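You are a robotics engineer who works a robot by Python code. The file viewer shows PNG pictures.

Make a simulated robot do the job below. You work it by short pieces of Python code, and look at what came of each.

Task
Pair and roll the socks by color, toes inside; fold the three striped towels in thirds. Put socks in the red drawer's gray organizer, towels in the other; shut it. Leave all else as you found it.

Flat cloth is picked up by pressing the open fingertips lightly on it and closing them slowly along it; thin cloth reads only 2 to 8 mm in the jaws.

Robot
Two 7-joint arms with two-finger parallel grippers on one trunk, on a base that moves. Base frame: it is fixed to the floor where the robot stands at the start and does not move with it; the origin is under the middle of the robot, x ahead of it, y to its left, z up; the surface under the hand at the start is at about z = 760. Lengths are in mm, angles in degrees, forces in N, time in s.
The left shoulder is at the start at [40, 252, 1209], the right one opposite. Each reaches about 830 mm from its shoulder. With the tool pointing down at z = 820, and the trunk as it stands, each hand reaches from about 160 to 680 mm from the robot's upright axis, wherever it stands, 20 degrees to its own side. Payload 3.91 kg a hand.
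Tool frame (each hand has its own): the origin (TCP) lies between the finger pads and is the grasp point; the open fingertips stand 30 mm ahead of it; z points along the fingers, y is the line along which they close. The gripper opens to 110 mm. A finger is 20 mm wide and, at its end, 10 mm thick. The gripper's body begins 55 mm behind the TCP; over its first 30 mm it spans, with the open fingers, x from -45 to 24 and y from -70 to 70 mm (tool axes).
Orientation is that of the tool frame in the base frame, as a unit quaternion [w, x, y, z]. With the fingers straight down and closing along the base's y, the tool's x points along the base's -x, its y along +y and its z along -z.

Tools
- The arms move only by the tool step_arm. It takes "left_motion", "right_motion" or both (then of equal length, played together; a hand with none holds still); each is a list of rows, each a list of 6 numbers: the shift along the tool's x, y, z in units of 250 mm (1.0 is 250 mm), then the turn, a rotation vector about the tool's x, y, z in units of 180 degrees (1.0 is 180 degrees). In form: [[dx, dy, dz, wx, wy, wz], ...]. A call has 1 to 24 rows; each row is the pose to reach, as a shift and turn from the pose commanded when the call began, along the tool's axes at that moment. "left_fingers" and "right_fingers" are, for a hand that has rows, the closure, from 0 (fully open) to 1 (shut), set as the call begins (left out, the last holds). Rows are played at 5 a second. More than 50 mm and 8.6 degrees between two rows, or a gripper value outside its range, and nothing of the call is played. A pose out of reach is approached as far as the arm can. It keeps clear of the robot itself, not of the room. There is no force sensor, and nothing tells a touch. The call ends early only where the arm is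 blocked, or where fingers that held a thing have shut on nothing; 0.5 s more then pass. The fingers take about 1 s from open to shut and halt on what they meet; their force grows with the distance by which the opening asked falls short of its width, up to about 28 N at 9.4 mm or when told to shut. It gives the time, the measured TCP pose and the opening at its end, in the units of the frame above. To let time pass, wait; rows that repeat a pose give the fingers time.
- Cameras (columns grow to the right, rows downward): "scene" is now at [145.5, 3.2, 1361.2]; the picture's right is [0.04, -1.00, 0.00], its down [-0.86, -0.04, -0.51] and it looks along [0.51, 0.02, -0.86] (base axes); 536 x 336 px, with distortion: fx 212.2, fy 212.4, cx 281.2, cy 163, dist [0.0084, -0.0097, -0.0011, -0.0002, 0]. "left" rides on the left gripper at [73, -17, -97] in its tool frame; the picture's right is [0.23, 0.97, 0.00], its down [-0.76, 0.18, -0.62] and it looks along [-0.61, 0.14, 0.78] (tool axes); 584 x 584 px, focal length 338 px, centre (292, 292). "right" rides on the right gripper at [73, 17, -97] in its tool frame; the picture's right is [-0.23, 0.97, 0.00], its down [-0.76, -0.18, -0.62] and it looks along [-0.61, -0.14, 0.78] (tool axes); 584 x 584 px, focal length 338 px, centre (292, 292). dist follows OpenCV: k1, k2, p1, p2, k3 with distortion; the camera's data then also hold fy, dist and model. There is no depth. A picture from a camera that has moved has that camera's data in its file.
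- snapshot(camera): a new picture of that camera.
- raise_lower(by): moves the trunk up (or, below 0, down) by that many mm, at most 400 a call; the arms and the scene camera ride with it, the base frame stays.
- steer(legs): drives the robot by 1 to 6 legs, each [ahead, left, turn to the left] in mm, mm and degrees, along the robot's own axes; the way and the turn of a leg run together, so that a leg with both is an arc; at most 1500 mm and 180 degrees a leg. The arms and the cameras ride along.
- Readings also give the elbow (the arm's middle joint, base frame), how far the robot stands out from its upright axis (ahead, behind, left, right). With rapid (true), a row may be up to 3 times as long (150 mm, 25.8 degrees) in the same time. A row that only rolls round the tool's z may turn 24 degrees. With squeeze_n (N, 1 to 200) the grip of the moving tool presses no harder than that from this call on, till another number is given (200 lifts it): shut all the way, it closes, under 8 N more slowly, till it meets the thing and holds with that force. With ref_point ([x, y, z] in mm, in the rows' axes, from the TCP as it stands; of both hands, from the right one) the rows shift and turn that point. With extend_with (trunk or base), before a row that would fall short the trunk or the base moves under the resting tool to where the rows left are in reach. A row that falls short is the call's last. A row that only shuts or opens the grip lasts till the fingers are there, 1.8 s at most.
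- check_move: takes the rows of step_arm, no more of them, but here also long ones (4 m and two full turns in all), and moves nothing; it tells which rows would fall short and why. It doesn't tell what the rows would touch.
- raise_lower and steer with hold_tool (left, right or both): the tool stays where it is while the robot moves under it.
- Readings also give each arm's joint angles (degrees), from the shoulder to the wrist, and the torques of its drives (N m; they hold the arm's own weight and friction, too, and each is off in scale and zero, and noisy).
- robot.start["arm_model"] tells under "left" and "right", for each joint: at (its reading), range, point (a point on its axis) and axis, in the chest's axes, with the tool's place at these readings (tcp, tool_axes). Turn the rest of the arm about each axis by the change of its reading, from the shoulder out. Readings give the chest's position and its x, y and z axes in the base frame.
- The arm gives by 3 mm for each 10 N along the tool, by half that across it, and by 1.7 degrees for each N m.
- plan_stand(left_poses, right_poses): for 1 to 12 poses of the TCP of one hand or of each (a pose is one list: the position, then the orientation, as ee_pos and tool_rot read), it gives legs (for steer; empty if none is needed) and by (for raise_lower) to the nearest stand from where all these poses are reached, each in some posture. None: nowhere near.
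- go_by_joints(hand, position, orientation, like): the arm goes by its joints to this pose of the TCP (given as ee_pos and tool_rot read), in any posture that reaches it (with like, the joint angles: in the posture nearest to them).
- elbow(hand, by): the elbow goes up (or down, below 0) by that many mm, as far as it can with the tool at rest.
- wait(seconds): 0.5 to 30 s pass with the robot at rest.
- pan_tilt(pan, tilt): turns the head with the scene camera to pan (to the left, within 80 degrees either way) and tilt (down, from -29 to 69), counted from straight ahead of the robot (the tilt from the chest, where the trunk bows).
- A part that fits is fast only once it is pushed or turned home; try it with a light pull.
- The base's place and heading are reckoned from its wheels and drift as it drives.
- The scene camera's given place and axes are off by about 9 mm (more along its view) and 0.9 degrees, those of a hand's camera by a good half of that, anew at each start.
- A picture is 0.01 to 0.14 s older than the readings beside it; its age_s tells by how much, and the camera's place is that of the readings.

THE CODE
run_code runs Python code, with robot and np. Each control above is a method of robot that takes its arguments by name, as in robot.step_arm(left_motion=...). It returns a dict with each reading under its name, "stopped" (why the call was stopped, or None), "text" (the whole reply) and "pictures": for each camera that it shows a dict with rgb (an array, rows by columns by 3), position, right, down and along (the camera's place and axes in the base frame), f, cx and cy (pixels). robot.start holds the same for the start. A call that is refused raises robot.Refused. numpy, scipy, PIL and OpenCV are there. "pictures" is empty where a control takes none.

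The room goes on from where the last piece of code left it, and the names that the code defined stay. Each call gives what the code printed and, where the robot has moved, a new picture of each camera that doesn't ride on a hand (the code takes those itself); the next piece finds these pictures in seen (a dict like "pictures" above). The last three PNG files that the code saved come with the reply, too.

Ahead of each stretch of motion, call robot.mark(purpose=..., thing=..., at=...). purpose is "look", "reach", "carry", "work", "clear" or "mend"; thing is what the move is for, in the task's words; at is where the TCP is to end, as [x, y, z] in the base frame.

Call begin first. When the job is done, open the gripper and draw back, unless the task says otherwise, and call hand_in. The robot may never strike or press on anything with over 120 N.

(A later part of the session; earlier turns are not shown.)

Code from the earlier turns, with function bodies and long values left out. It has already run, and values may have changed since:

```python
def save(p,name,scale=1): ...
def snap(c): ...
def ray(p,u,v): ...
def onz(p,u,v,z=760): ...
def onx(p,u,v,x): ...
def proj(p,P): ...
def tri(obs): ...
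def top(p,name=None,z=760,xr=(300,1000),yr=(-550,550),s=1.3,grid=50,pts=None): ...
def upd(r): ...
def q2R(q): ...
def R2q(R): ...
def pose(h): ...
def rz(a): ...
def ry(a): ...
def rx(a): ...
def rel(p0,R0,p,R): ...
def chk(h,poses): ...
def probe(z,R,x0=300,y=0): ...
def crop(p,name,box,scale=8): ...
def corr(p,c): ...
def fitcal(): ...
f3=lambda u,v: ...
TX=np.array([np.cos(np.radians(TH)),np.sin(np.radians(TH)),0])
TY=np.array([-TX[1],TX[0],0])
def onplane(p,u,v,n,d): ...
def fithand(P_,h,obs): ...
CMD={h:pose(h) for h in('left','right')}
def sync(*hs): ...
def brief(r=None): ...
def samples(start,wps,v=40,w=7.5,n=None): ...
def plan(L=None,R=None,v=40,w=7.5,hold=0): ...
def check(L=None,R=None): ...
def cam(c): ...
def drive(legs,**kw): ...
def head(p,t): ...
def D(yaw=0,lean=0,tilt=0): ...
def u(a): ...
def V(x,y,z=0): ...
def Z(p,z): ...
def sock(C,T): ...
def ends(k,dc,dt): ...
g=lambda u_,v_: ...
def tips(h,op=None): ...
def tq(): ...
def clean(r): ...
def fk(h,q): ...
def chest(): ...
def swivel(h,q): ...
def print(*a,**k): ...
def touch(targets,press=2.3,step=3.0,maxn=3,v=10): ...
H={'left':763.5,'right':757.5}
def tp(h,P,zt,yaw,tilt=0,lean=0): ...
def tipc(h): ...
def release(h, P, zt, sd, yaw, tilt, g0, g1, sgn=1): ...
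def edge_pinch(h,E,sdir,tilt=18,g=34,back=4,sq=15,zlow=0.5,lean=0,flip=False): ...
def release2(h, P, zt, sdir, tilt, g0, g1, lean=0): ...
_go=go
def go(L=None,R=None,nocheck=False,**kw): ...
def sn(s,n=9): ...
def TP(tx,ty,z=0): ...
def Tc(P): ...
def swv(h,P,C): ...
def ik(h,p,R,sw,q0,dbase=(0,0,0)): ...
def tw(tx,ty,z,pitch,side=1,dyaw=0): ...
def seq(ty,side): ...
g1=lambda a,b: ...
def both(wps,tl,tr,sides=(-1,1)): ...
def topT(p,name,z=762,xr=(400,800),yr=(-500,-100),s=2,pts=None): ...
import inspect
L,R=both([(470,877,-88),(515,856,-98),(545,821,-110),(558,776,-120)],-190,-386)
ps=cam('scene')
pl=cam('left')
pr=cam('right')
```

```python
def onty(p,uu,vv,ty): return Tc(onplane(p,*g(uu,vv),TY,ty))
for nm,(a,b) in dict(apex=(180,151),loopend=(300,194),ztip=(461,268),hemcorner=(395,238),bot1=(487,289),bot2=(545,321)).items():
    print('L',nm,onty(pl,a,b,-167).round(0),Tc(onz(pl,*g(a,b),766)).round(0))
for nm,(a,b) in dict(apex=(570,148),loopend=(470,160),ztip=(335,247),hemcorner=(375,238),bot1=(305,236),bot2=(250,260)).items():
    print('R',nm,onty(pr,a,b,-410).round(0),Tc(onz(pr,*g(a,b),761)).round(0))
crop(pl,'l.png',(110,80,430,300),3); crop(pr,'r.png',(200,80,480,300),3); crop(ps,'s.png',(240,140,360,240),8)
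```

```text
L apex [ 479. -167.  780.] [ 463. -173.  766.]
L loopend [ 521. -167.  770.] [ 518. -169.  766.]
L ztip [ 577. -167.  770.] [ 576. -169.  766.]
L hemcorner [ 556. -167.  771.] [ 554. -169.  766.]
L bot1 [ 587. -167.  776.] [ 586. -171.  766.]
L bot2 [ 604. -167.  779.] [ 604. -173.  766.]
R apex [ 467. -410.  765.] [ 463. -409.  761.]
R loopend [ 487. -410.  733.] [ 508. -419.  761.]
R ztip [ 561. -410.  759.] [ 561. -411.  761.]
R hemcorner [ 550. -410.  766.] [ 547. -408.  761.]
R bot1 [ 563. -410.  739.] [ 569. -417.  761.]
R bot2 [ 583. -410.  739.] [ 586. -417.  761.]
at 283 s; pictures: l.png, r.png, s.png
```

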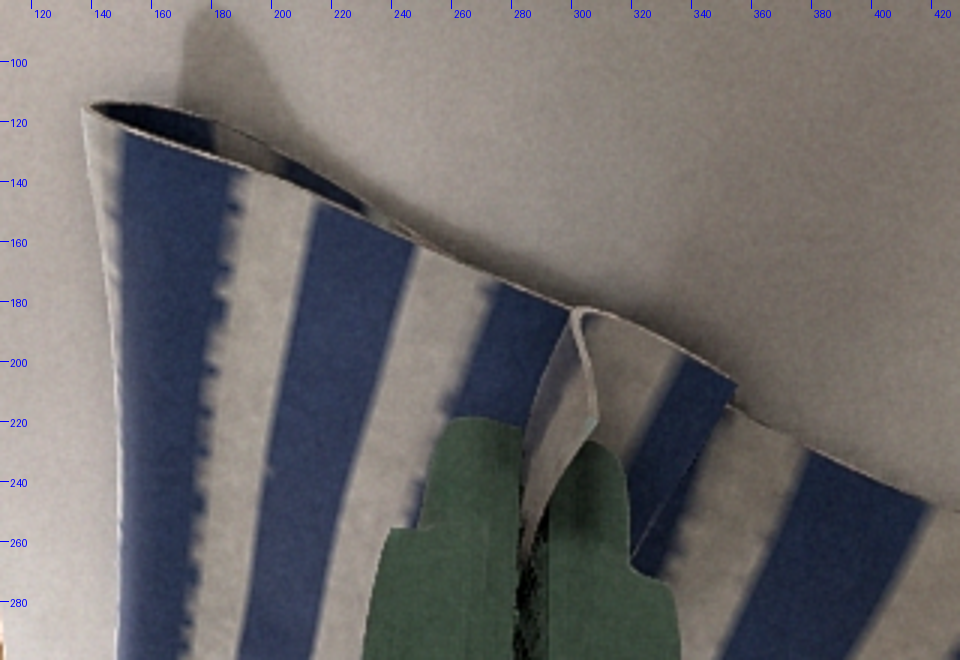

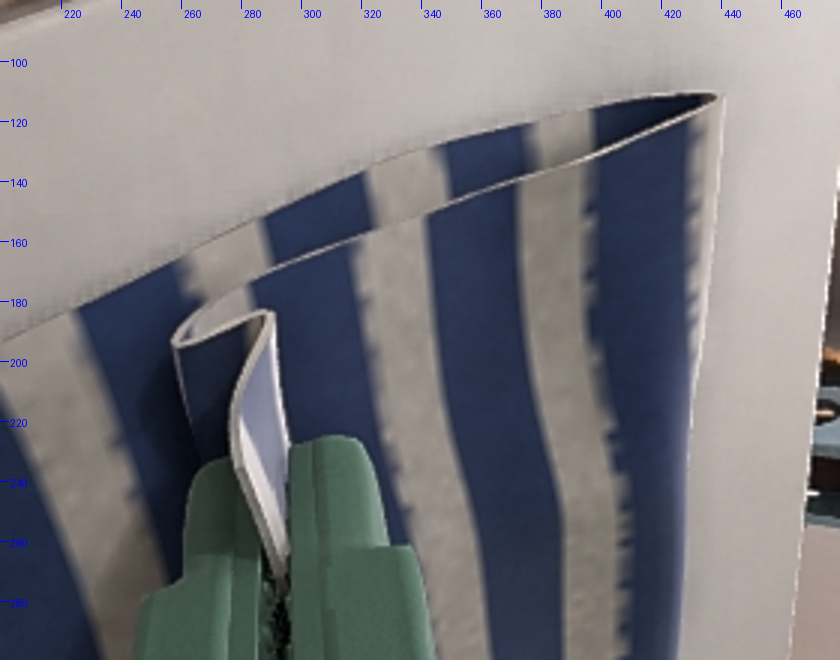

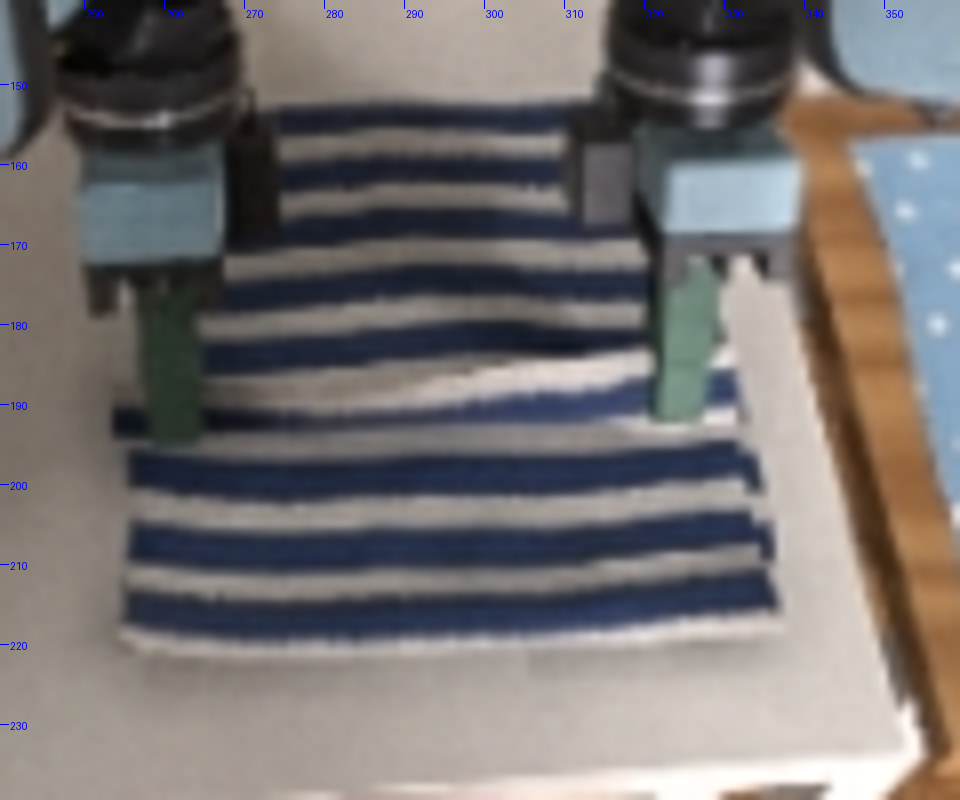

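```python
robot.mark(purpose='mend',thing='blue striped towel',at=TP(575,-288,800).tolist())
L,R=both([(525,840,-110),(480,880,-100),(438,878,-92),(456,875,-95),(500,831,-106),(559,773,-120)],-190,-386)
go(L,R,v=22,w=7)
ps=cam('scene'); pl=cam('left'); pr=cam('right')
topT(ps,'t.png',z=764,xr=(380,800),yr=(-480,-60),s=2); save(pl,'l.png',1.3); save(pr,'r.png',1.3)
```

```text
l pos [ 586.5 -148.3  801.1] err [ 0.1 -0.8 -0.4] rot 0.3 open 2.0 elb [458.8, 51.1, 1058.0] q [81, 5, -85, 49, 90, -94, -42]
r pos [ 601.  -343.7  796.1] err [ 0.3 -0.8 -0.4] rot 0.4 open 2.0 elb [477.9, -501.1, 1106.9] q [92, 14, -110, 54, 109, -86, -56]
 t 287.8 base [118.3, -203.4, 0.4] out [640.0, 280.0, 320.0, 380.0] L elbow-wall 368 stopped None
at 288 s; pictures: scene, t.png, l.png, r.png
```

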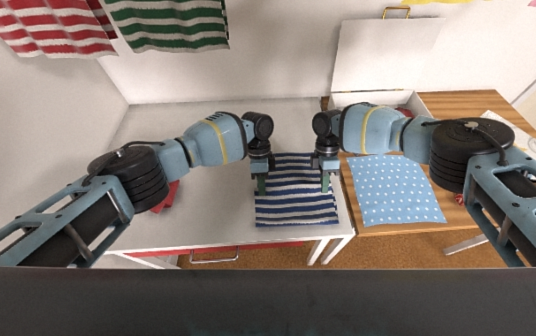

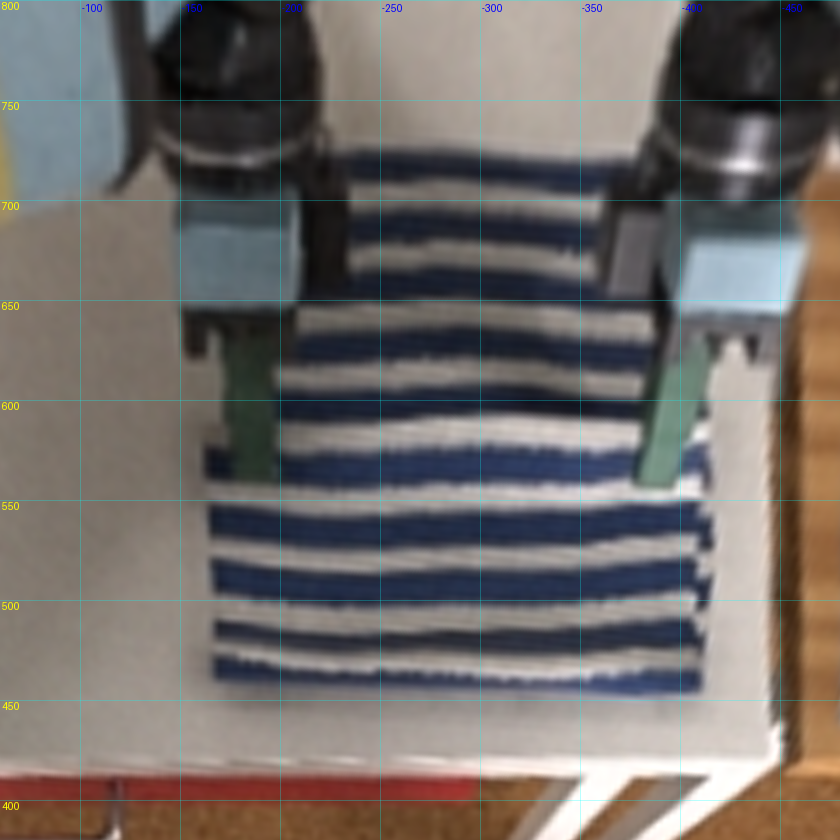

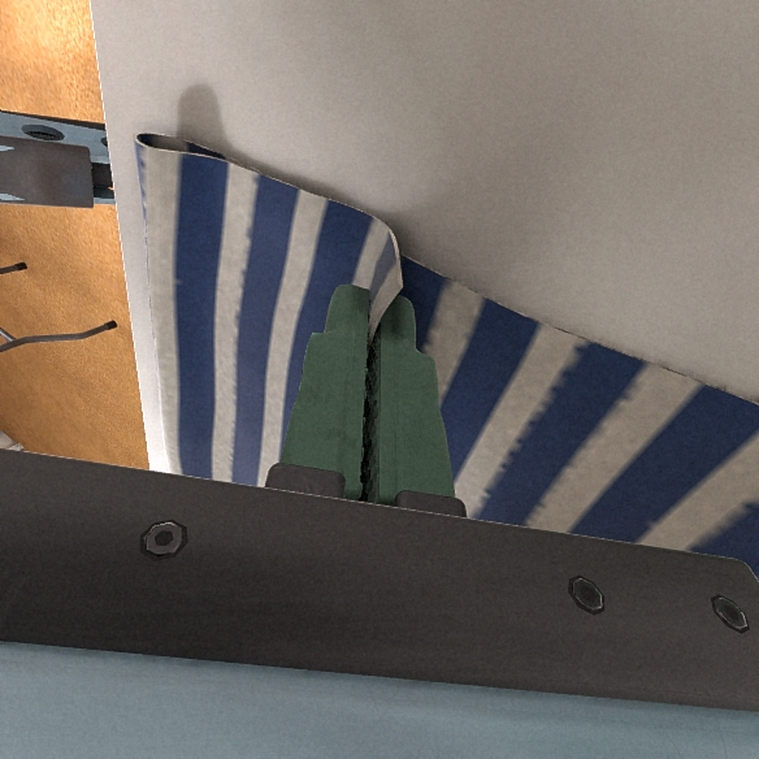

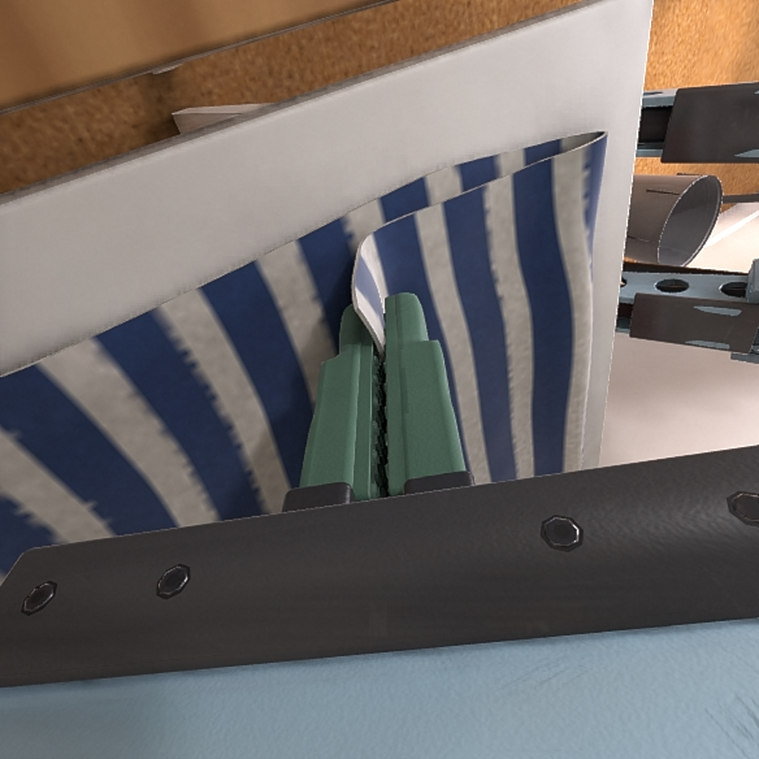

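```python
robot.mark(purpose='clear',thing='blue striped towel',at=TP(590,-288,820).tolist())
L,R=both([(561,780,-120),(566,784,-120),(590,798,-118)],-190,-386)
go(L,R,lf=34,rf=34,v=9,w=7,hold=0,quiet=True)
robot.mark(purpose='reach',thing='blue striped towel',at=TP(706,-288,820).tolist())
L,R=both([(655,806,-104),(704,790,-90)],-190,-386)
go(L,R,v=25,w=8)
ps=cam('scene'); pl=cam('left'); pr=cam('right')
topT(ps,'t.png',z=764,xr=(380,800),yr=(-480,-60),s=2); save(pl,'l.png',1.3); save(pr,'r.png',1.3)
```

```text
l pos [ 715.  -138.   821.1] err [-1.  -0.1 -1.4] rot 0.3 open 34.0 elb [474.1, 35.1, 1095.0] q [88, 2, -89, 42, 77, -76, -45]
r pos [ 730.2 -334.   817.5] err [-0.2 -0.6  0. ] rot 0.1 open 34.0 elb [487.0, -481.0, 1130.1] q [96, 10, -110, 46, 97, -66, -57]
 t 291.9 base [118.3, -203.4, 0.4] out [660.0, 280.0, 310.0, 360.0] L elbow-wall 385 stopped None
at 292 s; pictures: scene, t.png, l.png, r.png
```

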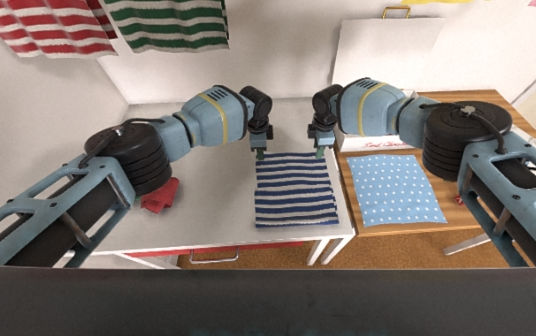

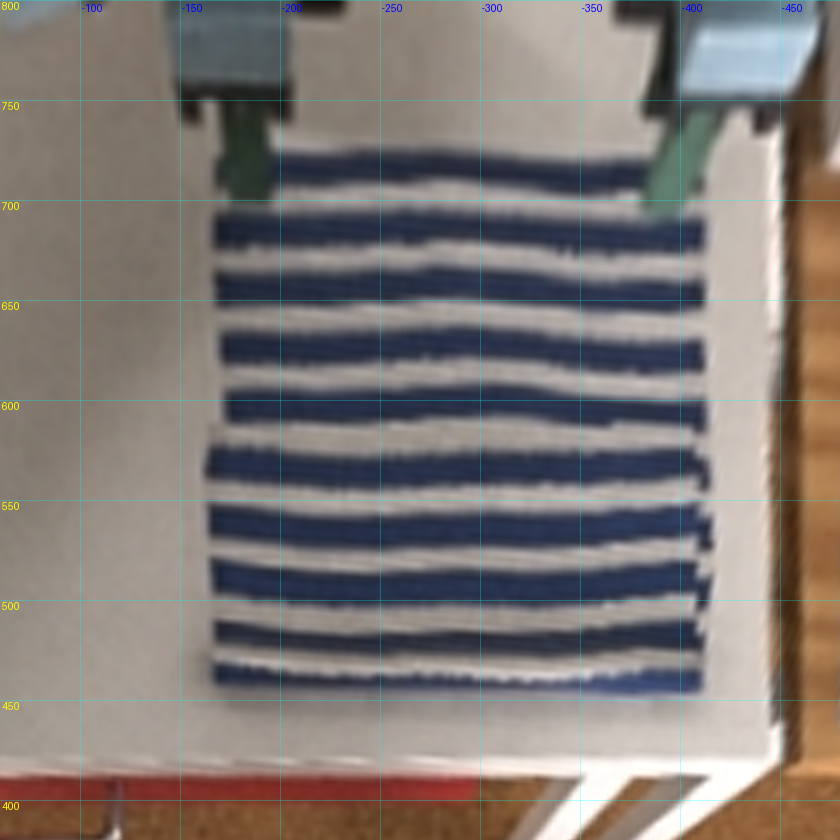

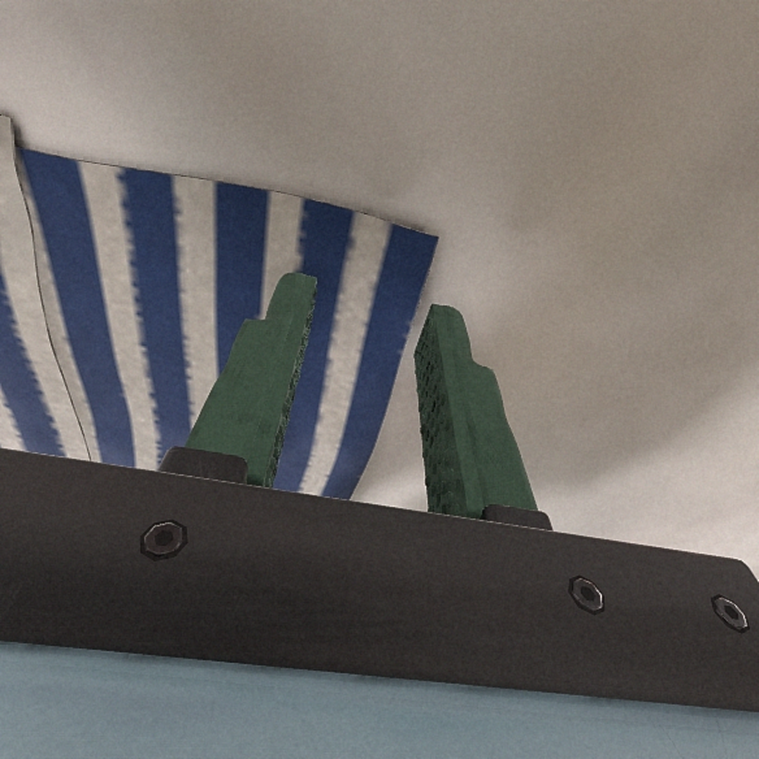

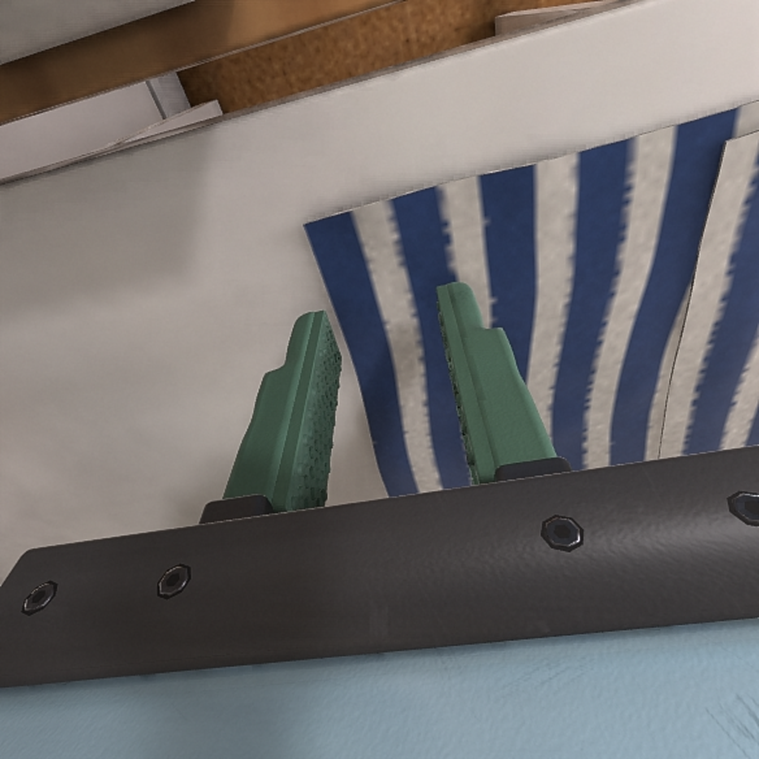

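```python
for nm,(a,b) in dict(c=(438,236),e1=(405,348),e2=(350,495),hem1=(10,116),hem2=(90,458),s=(215,181)).items():
    print('L',nm,Tc(onz(pl,*g(a,b),765)).round(0))
for nm,(a,b) in dict(c=(304,224),e1=(345,335),e2=(388,495),hem1=(724,141),hem2=(661,455),s=(535,164)).items():
    print('R',nm,Tc(onz(pr,*g(a,b),760)).round(0))
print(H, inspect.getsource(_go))
```

```text
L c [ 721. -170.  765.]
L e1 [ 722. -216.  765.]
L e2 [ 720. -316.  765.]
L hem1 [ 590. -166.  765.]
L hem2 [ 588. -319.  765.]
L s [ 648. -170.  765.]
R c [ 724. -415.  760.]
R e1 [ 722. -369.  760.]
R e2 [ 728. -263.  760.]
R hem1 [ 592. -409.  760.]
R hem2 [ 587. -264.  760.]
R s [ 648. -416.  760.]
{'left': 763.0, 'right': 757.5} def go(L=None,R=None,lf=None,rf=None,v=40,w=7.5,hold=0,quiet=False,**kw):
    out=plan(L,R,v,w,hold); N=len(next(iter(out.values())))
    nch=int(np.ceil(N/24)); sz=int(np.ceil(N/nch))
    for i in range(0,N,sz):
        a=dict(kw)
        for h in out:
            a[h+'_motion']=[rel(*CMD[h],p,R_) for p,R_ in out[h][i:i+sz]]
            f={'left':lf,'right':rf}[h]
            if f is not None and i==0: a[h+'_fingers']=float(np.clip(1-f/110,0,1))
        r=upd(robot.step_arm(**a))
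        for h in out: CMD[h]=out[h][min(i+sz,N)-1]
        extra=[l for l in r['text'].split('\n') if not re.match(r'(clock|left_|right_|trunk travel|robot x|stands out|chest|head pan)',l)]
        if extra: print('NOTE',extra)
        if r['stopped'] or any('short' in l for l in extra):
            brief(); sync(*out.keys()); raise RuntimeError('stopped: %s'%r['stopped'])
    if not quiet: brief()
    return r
at 292 s; pictures: none, as the robot has not moved
```

```python
def hem_down(txl,tyl,txr,tyr,pitch=-93,sides=(-1,1),dz=1.0):
    Ls=tw(txl,tyl,H['left']+dz,pitch,sides[0]); Rs=tw(txr,tyr,H['right']+dz,pitch,sides[1])
    go([(Ls[0]+V(0,0,7),Ls[1])],[(Rs[0]+V(0,0,7),Rs[1])],v=14,quiet=True)
    return touch({'left':(Ls[0],Ls[0][2],Ls[1]),'right':(Rs[0],Rs[0][2],Rs[1])},press=2.0,step=2.5,v=6)
robot.mark(purpose='reach',thing='blue striped towel',at=TP(708,-292,790).tolist())
zc=hem_down(707.5,-192,709,-392)
print(zc); brief()
pl=cam('left'); pr=cam('right'); crop(pl,'l.png',(180,130,440,330),3); crop(pr,'r.png',(150,130,410,330),3)
```

```text
left cmd 792.0 meas 792.1 tq [25.43, -0.29, 1.1, 0.72]
right cmd 786.5 meas 790.6 tq [17.35, -0.34, 2.21, -1.63]
left cmd 789.5 meas 791.9 tq [19.36, 0.88, 0.32, 0.09]
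{'right': np.float64(790.6), 'left': np.float64(791.9)}
l pos [ 719.6 -139.7  791.9] err [-1.6 -0.1  2.4] rot 0.2 open 33.8 elb [456.0, -47.8, 1091.0] q [86, -12, -86, 10, 79, -73, -62]
r pos [ 737.8 -339.3  790.6] err [ 0.4 -0.4  4.1] rot 0.5 open 33.8 elb [478.0, -429.1, 1098.0] q [90, 1, -107, 24, 99, -69, -70]
 t 294.2 base [118.3, -203.4, 0.4] out [680.0, 280.0, 320.0, 320.0] L elbow-wall 466 stopped None
at 294 s; pictures: scene, l.png, r.png
```

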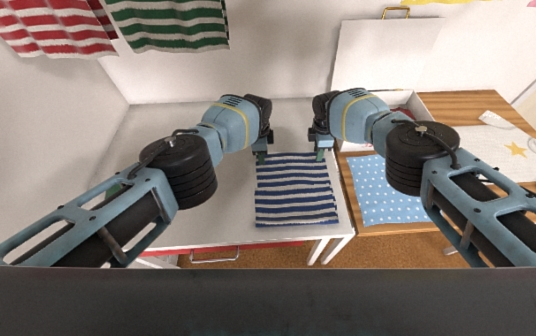

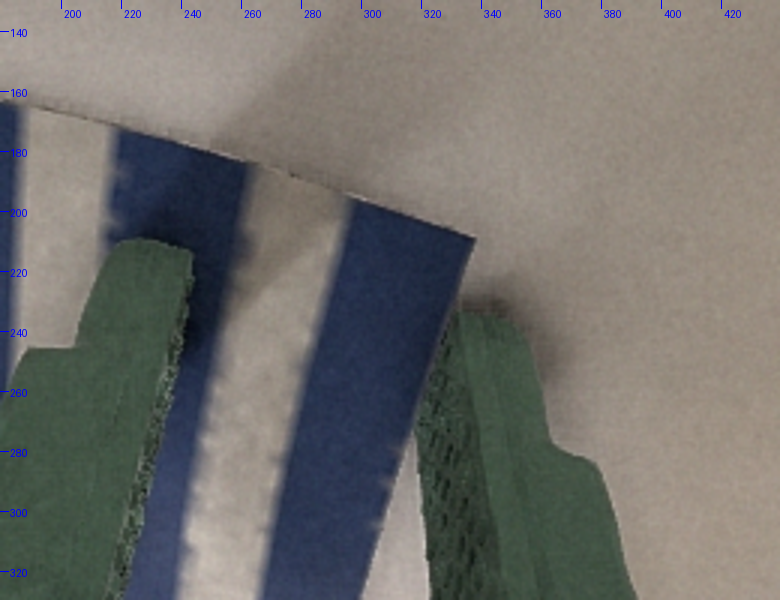

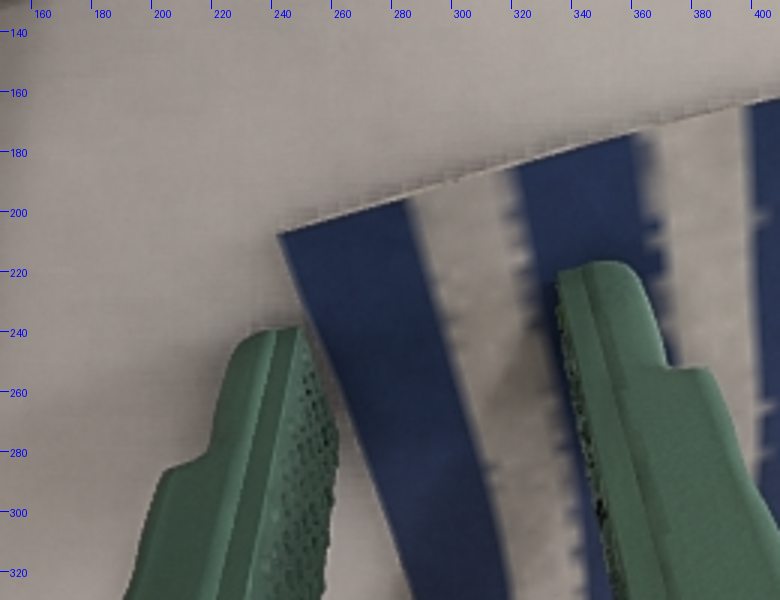

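```python
robot.mark(purpose='work',thing='blue striped towel',at=TP(698,-292,790).tolist())
L=[(Z(CMD['left'][0]-9*TX,791.0),CMD['left'][1])]; R=[(Z(CMD['right'][0]-9*TX,789.5),CMD['right'][1])]
go(L,R,lf=0,rf=0,v=3,hold=3,squeeze_n=15)
ps=cam('scene'); pl=cam('left'); pr=cam('right'); crop(pl,'l.png',(150,110,440,330),3); crop(pr,'r.png',(150,110,440,330),3)
topT(ps,'t.png',z=764,xr=(380,800),yr=(-480,-60),s=2)
```

```text
l pos [ 711.6 -140.   791.8] err [-0.7  0.2  0.8] rot 0.4 open 0.0 elb [466.0, 1.8, 1082.1] q [85, -4, -87, 30, 77, -74, -52]
r pos [ 728.3 -340.2  790.3] err [-0.1 -0.6  0.8] rot 0.3 open 2.6 elb [481.1, -456.0, 1105.0] q [92, 6, -108, 35, 98, -68, -64]
 t 295.9 base [118.3, -203.4, 0.4] out [670.0, 280.0, 310.0, 330.0] L elbow-wall 417 stopped None
at 296 s; pictures: scene, l.png, r.png, t.png
```

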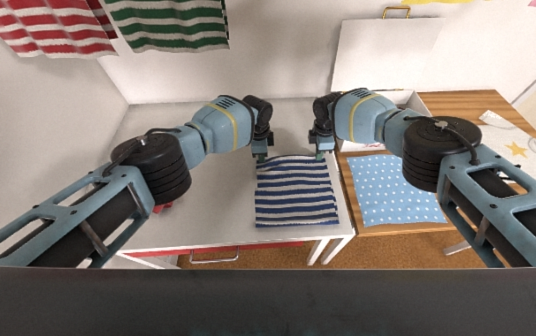

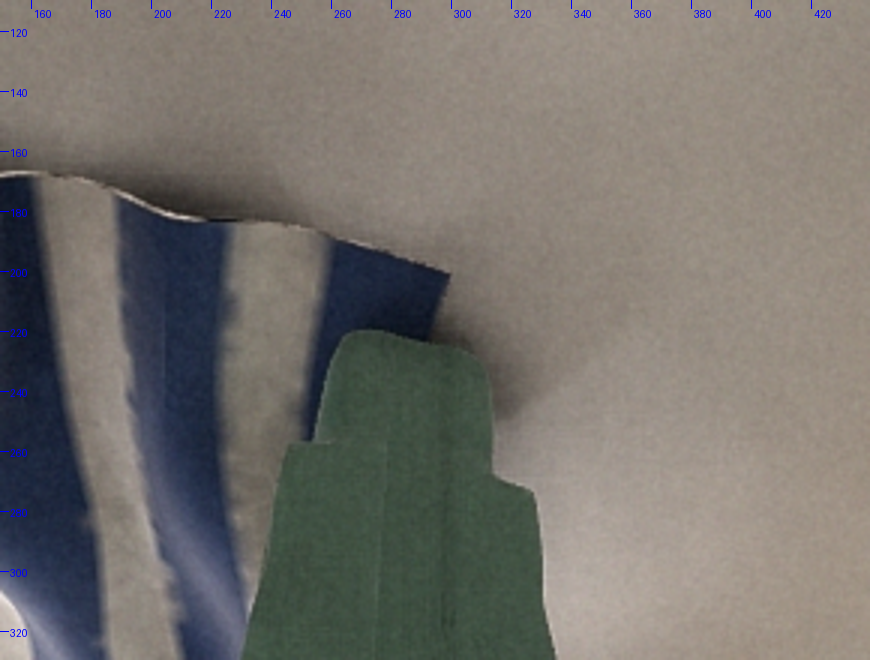

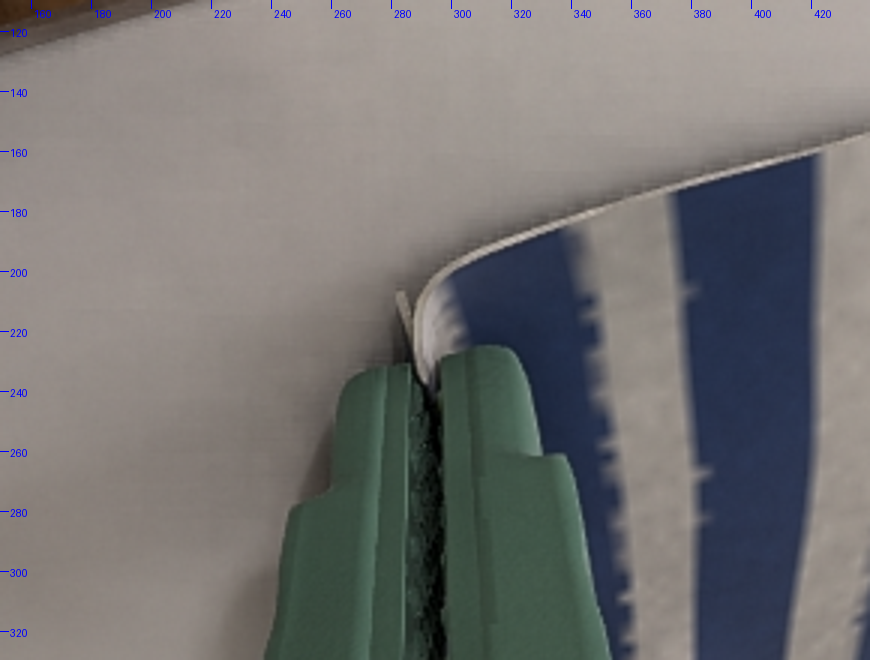

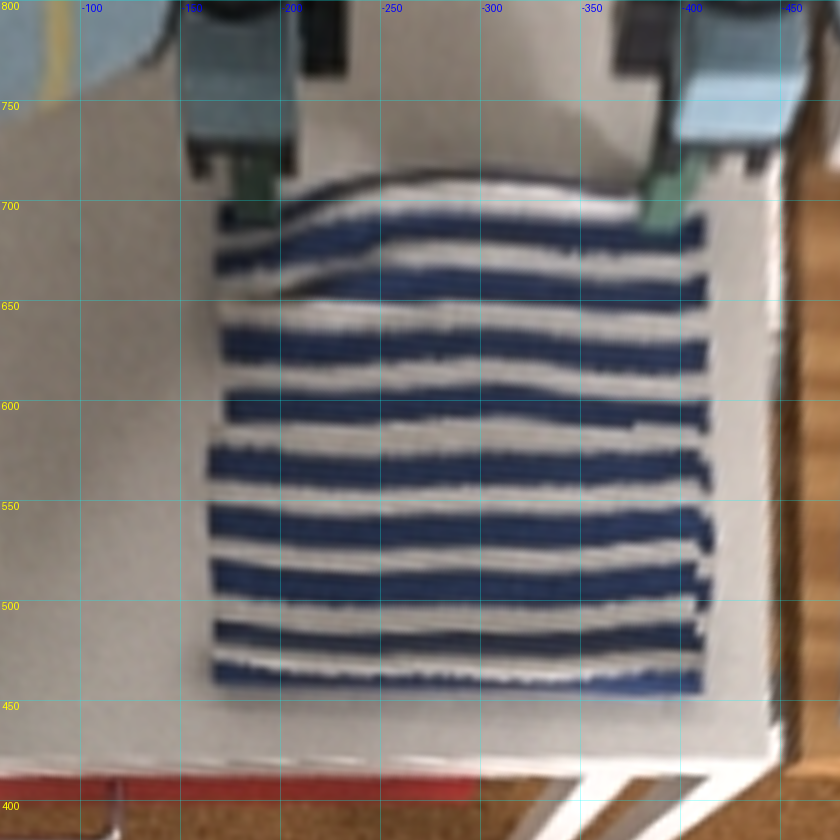

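```python
robot.mark(purpose='mend',thing='blue striped towel',at=TP(707,-192,790).tolist())
a=tw(707,-192,761.3,-92,-1); b=tw(707,-192,760.5,-90.3,-1)
go([a,b],None,lf=34,v=4,w=1,hold=1)
pl=cam('left'); crop(pl,'l.png',(150,110,440,330),3)
```

```text
l pos [ 718.7 -140.   791.9] err [-0.6 -0.3  1.4] rot 0.3 open 33.8 elb [466.0, 1.8, 1082.1] q [85, -4, -88, 30, 75, -73, -51]
r pos [ 728.1 -340.4  790.3] err [-0.3 -0.8  0.8] rot 0.2 open 2.9 elb [481.0, -454.2, 1104.1] q [92, 5, -108, 34, 98, -68, -65]
 t 297.0 base [118.3, -203.4, 0.4] out [670.0, 280.0, 310.0, 330.0] L elbow-wall 417 stopped None
at 297 s; pictures: scene, l.png
```

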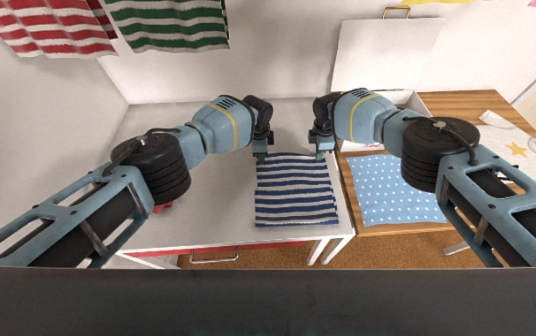

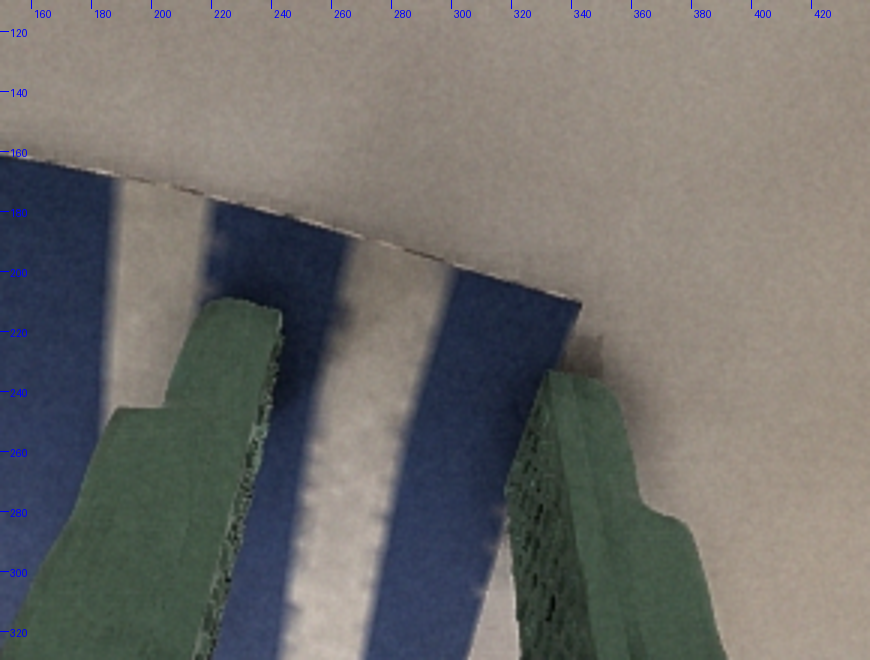

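```python
robot.mark(purpose='work',thing='blue striped towel',at=TP(699,-192,790).tolist())
go([tw(699,-192,759.8,-90.0,-1)],None,lf=0,v=3,hold=3,squeeze_n=15)
pl=cam('left'); crop(pl,'l.png',(150,110,440,330),3)
```

```text
l pos [ 711.  -141.4  792. ] err [-0.2 -1.1  2.2] rot 0.4 open 2.2 elb [467.0, 18.0, 1080.1] q [85, -1, -88, 36, 74, -73, -47]
r pos [ 728.  -339.9  790.3] err [-0.4 -0.3  0.8] rot 0.1 open 2.9 elb [481.0, -454.2, 1104.1] q [92, 5, -108, 34, 98, -68, -65]
 t 298.7 base [118.3, -203.4, 0.4] out [670.0, 280.0, 310.0, 330.0] L elbow-wall 401 stopped None
at 299 s; pictures: scene, l.png
```

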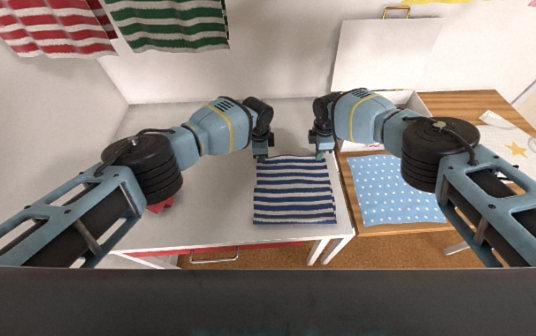

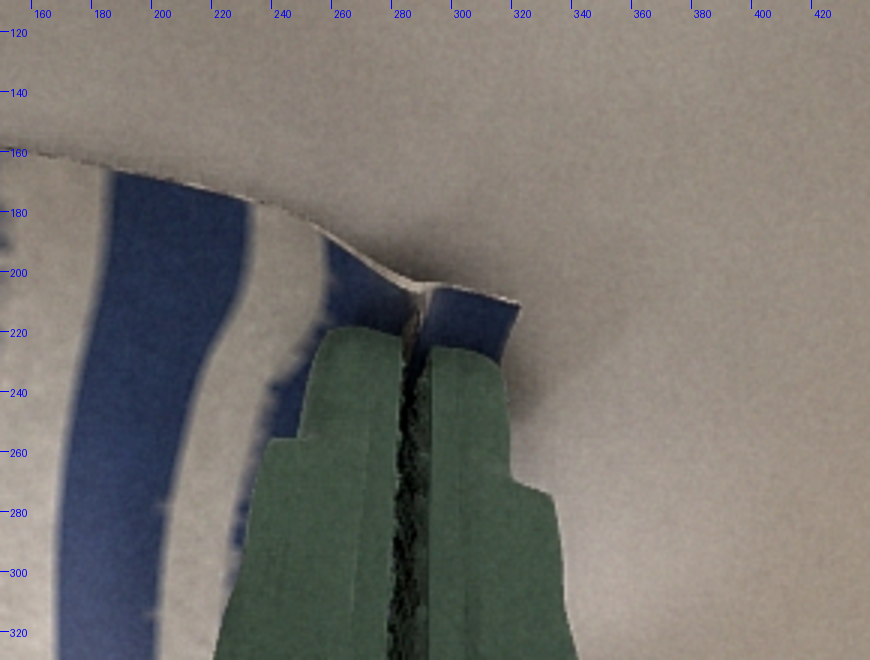

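```python
ps=cam('scene'); pl=cam('left'); pr=cam('right')
topT(ps,'t.png',z=764,xr=(380,800),yr=(-480,-60),s=2); save(pl,'l.png',1.3); save(pr,'r.png',1.3)
```

```text
at 299 s; pictures: t.png, l.png, r.png
```

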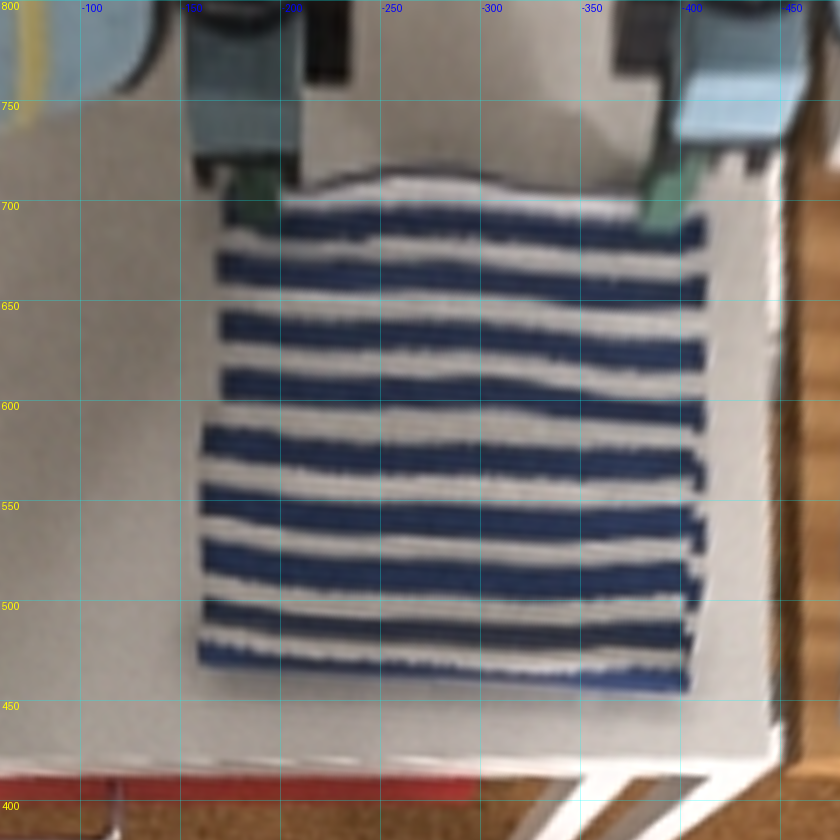

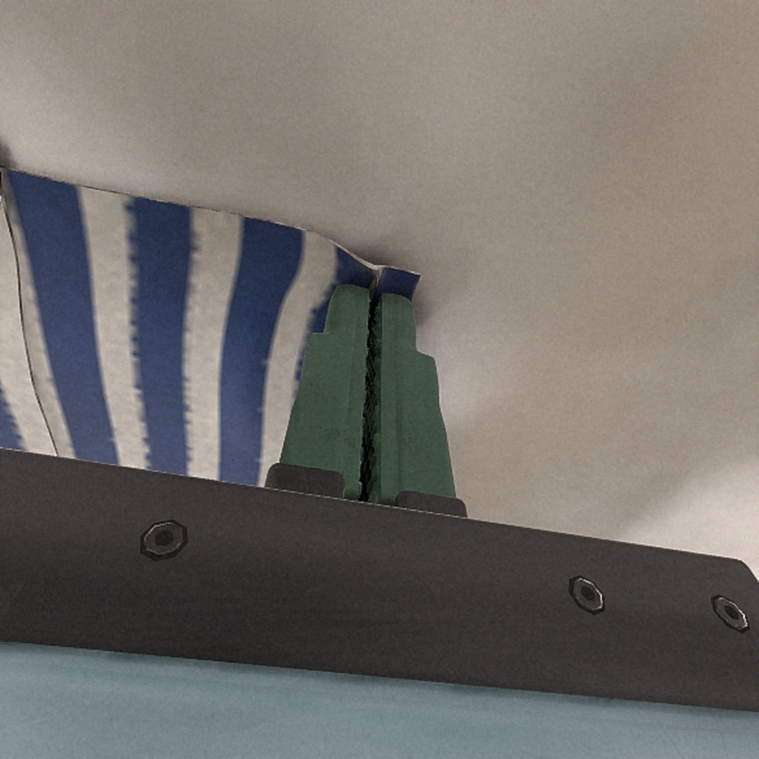

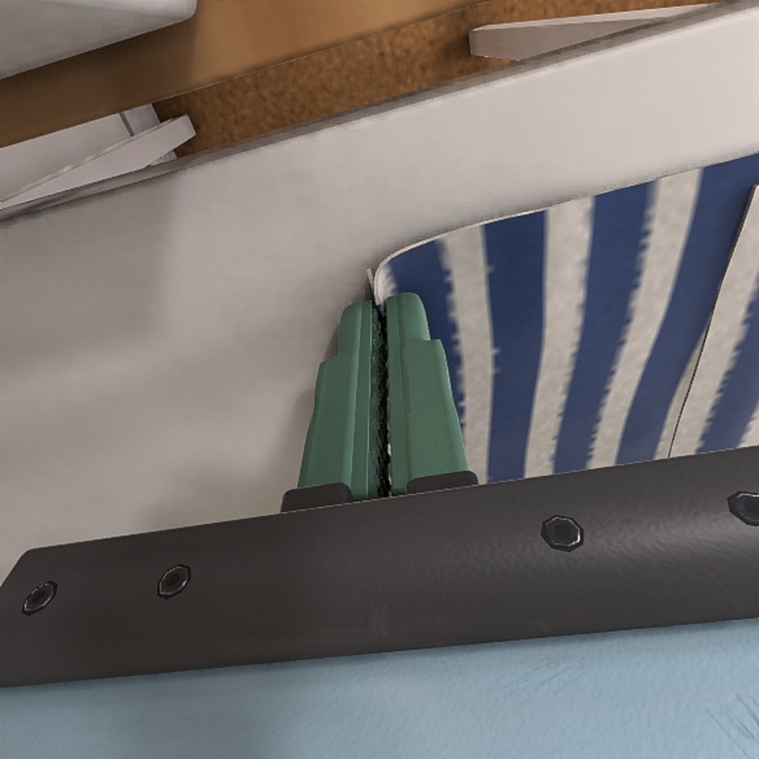

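```python
robot.mark(purpose='work',thing='blue striped towel',at=TP(497,-284,800).tolist())
def fold2(x0,xa,ty0,ty1,side,hz,hend=11,pend=-62):
    k=2*(xa+2)-x0; Lf=(x0-k)/2
    pts=[(x0-4,10,-90),(x0-Lf*.5,Lf*.5+2,-90),(x0-Lf+6,Lf-3,-86),(k+Lf-9,Lf-8,-83),(k+Lf*.5,Lf*.5,-72),(k+hend,hend,pend)]
    return [tw(x,ty0+(ty1-ty0)*(x0-x)/(x0-k-hend),hz+h,p,side) for x,h,p in pts]
L=fold2(699,603,-192,-184,-1,763.5); R=fold2(700,594,-392,-384,1,760)
go(L,R,v=20,w=7)
ps=cam('scene'); pl=cam('left'); pr=cam('right')
topT(ps,'t.png',z=764,xr=(380,800),yr=(-480,-60),s=2); save(pl,'l.png',1.3); save(pr,'r.png',1.3)
```

```text
l pos [ 519.5 -146.7  801.3] err [-0.5 -0.4  0.3] rot 0.3 open 2.4 elb [439.0, 144.9, 1050.1] q [80, 21, -105, 110, 28, -84, 15]
r pos [ 516.  -347.2  797.3] err [ 0.3 -0.  -0.2] rot 0.2 open 2.9 elb [446.0, -614.0, 1130.9] q [96, 33, -126, 120, 26, -67, 19]
 t 302.8 base [118.3, -203.4, 0.4] out [430.0, 280.0, 410.0, 490.0] L elbow-wall 273 stopped None
at 303 s; pictures: scene, t.png, l.png, r.png
```

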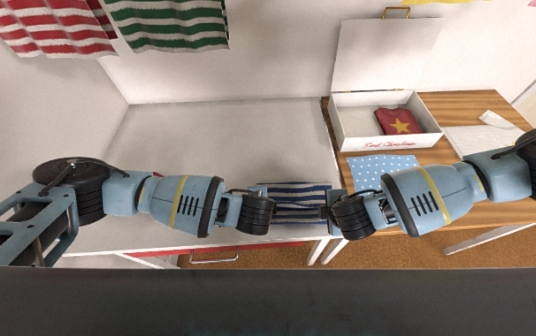

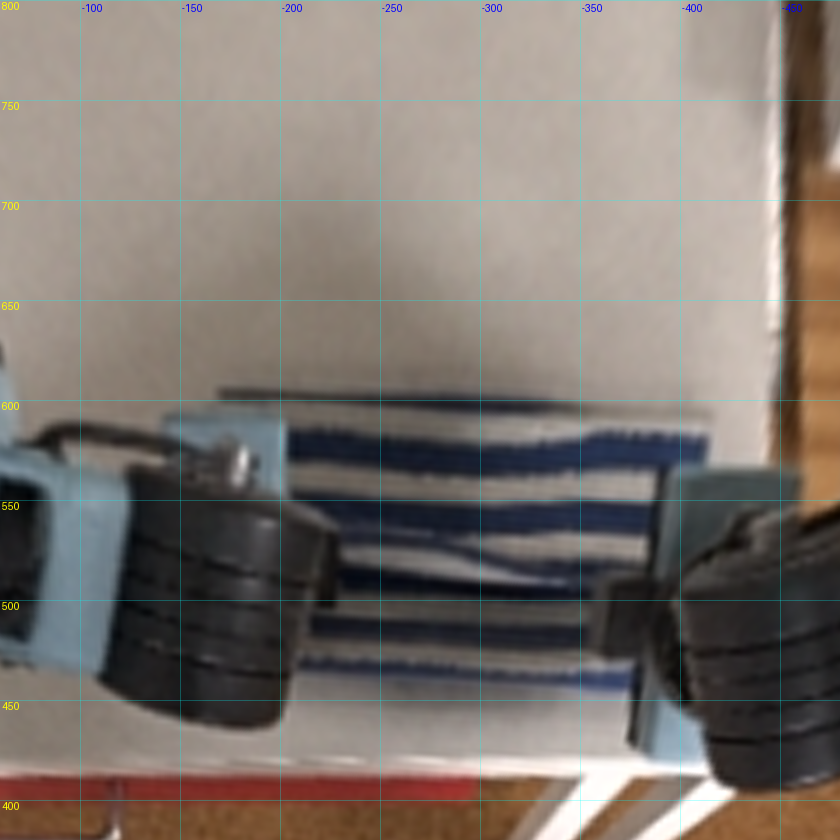

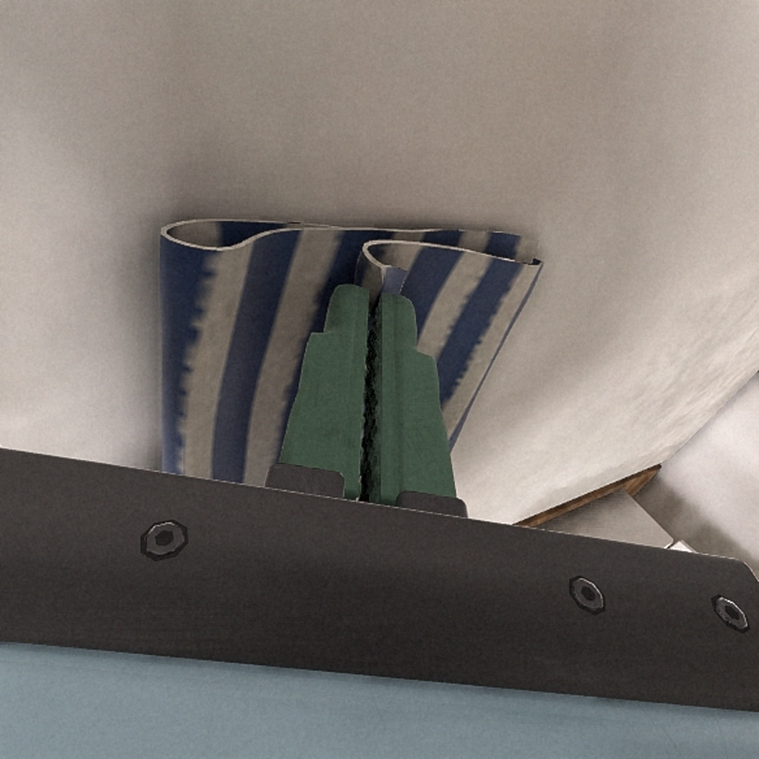

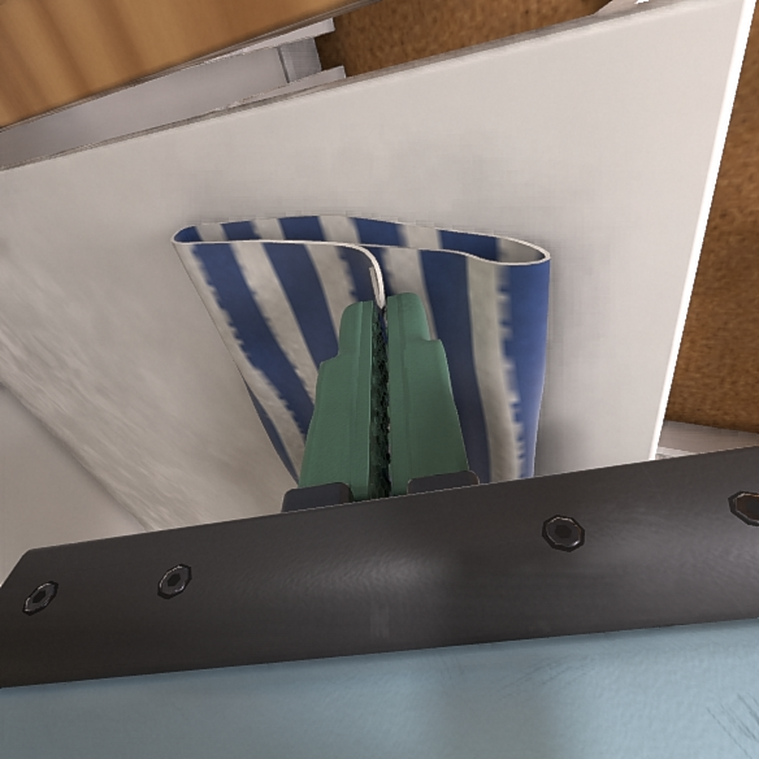

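```python
robot.mark(purpose='clear',thing='blue striped towel',at=TP(455,-284,850).tolist())
def let2(x,ty,side,hz): return [tw(x-8,ty,hz+15,-64,side),tw(x-42,ty,hz+18,-74,side),tw(x-55,ty,hz+55,-76,side)]
go(let2(520,-184,-1,763.5),let2(503,-384,1,760),lf=24,rf=24,v=11,w=5)
ps=cam('scene'); pl=cam('left'); pr=cam('right')
topT(ps,'t.png',z=764,xr=(380,800),yr=(-480,-60),s=2); save(pl,'l.png',1.3); save(pr,'r.png',1.3)
```

```text
l pos [ 469.1 -150.1  847.5] err [-0.9 -0.1 -0.1] rot 0.2 open 24.4 elb [444.9, 151.9, 1066.0] q [82, 22, -98, 119, 47, -90, 14]
r pos [ 467.6 -351.1  843.6] err [-0.1 -0.4 -0.5] rot 0.3 open 23.9 elb [446.0, -627.2, 1170.1] q [104, 36, -124, 129, 47, -67, 13]
 t 304.9 base [118.3, -203.4, 0.4] out [400.0, 280.0, 410.0, 500.0] L elbow-wall 266 stopped None
at 305 s; pictures: scene, t.png, l.png, r.png
```

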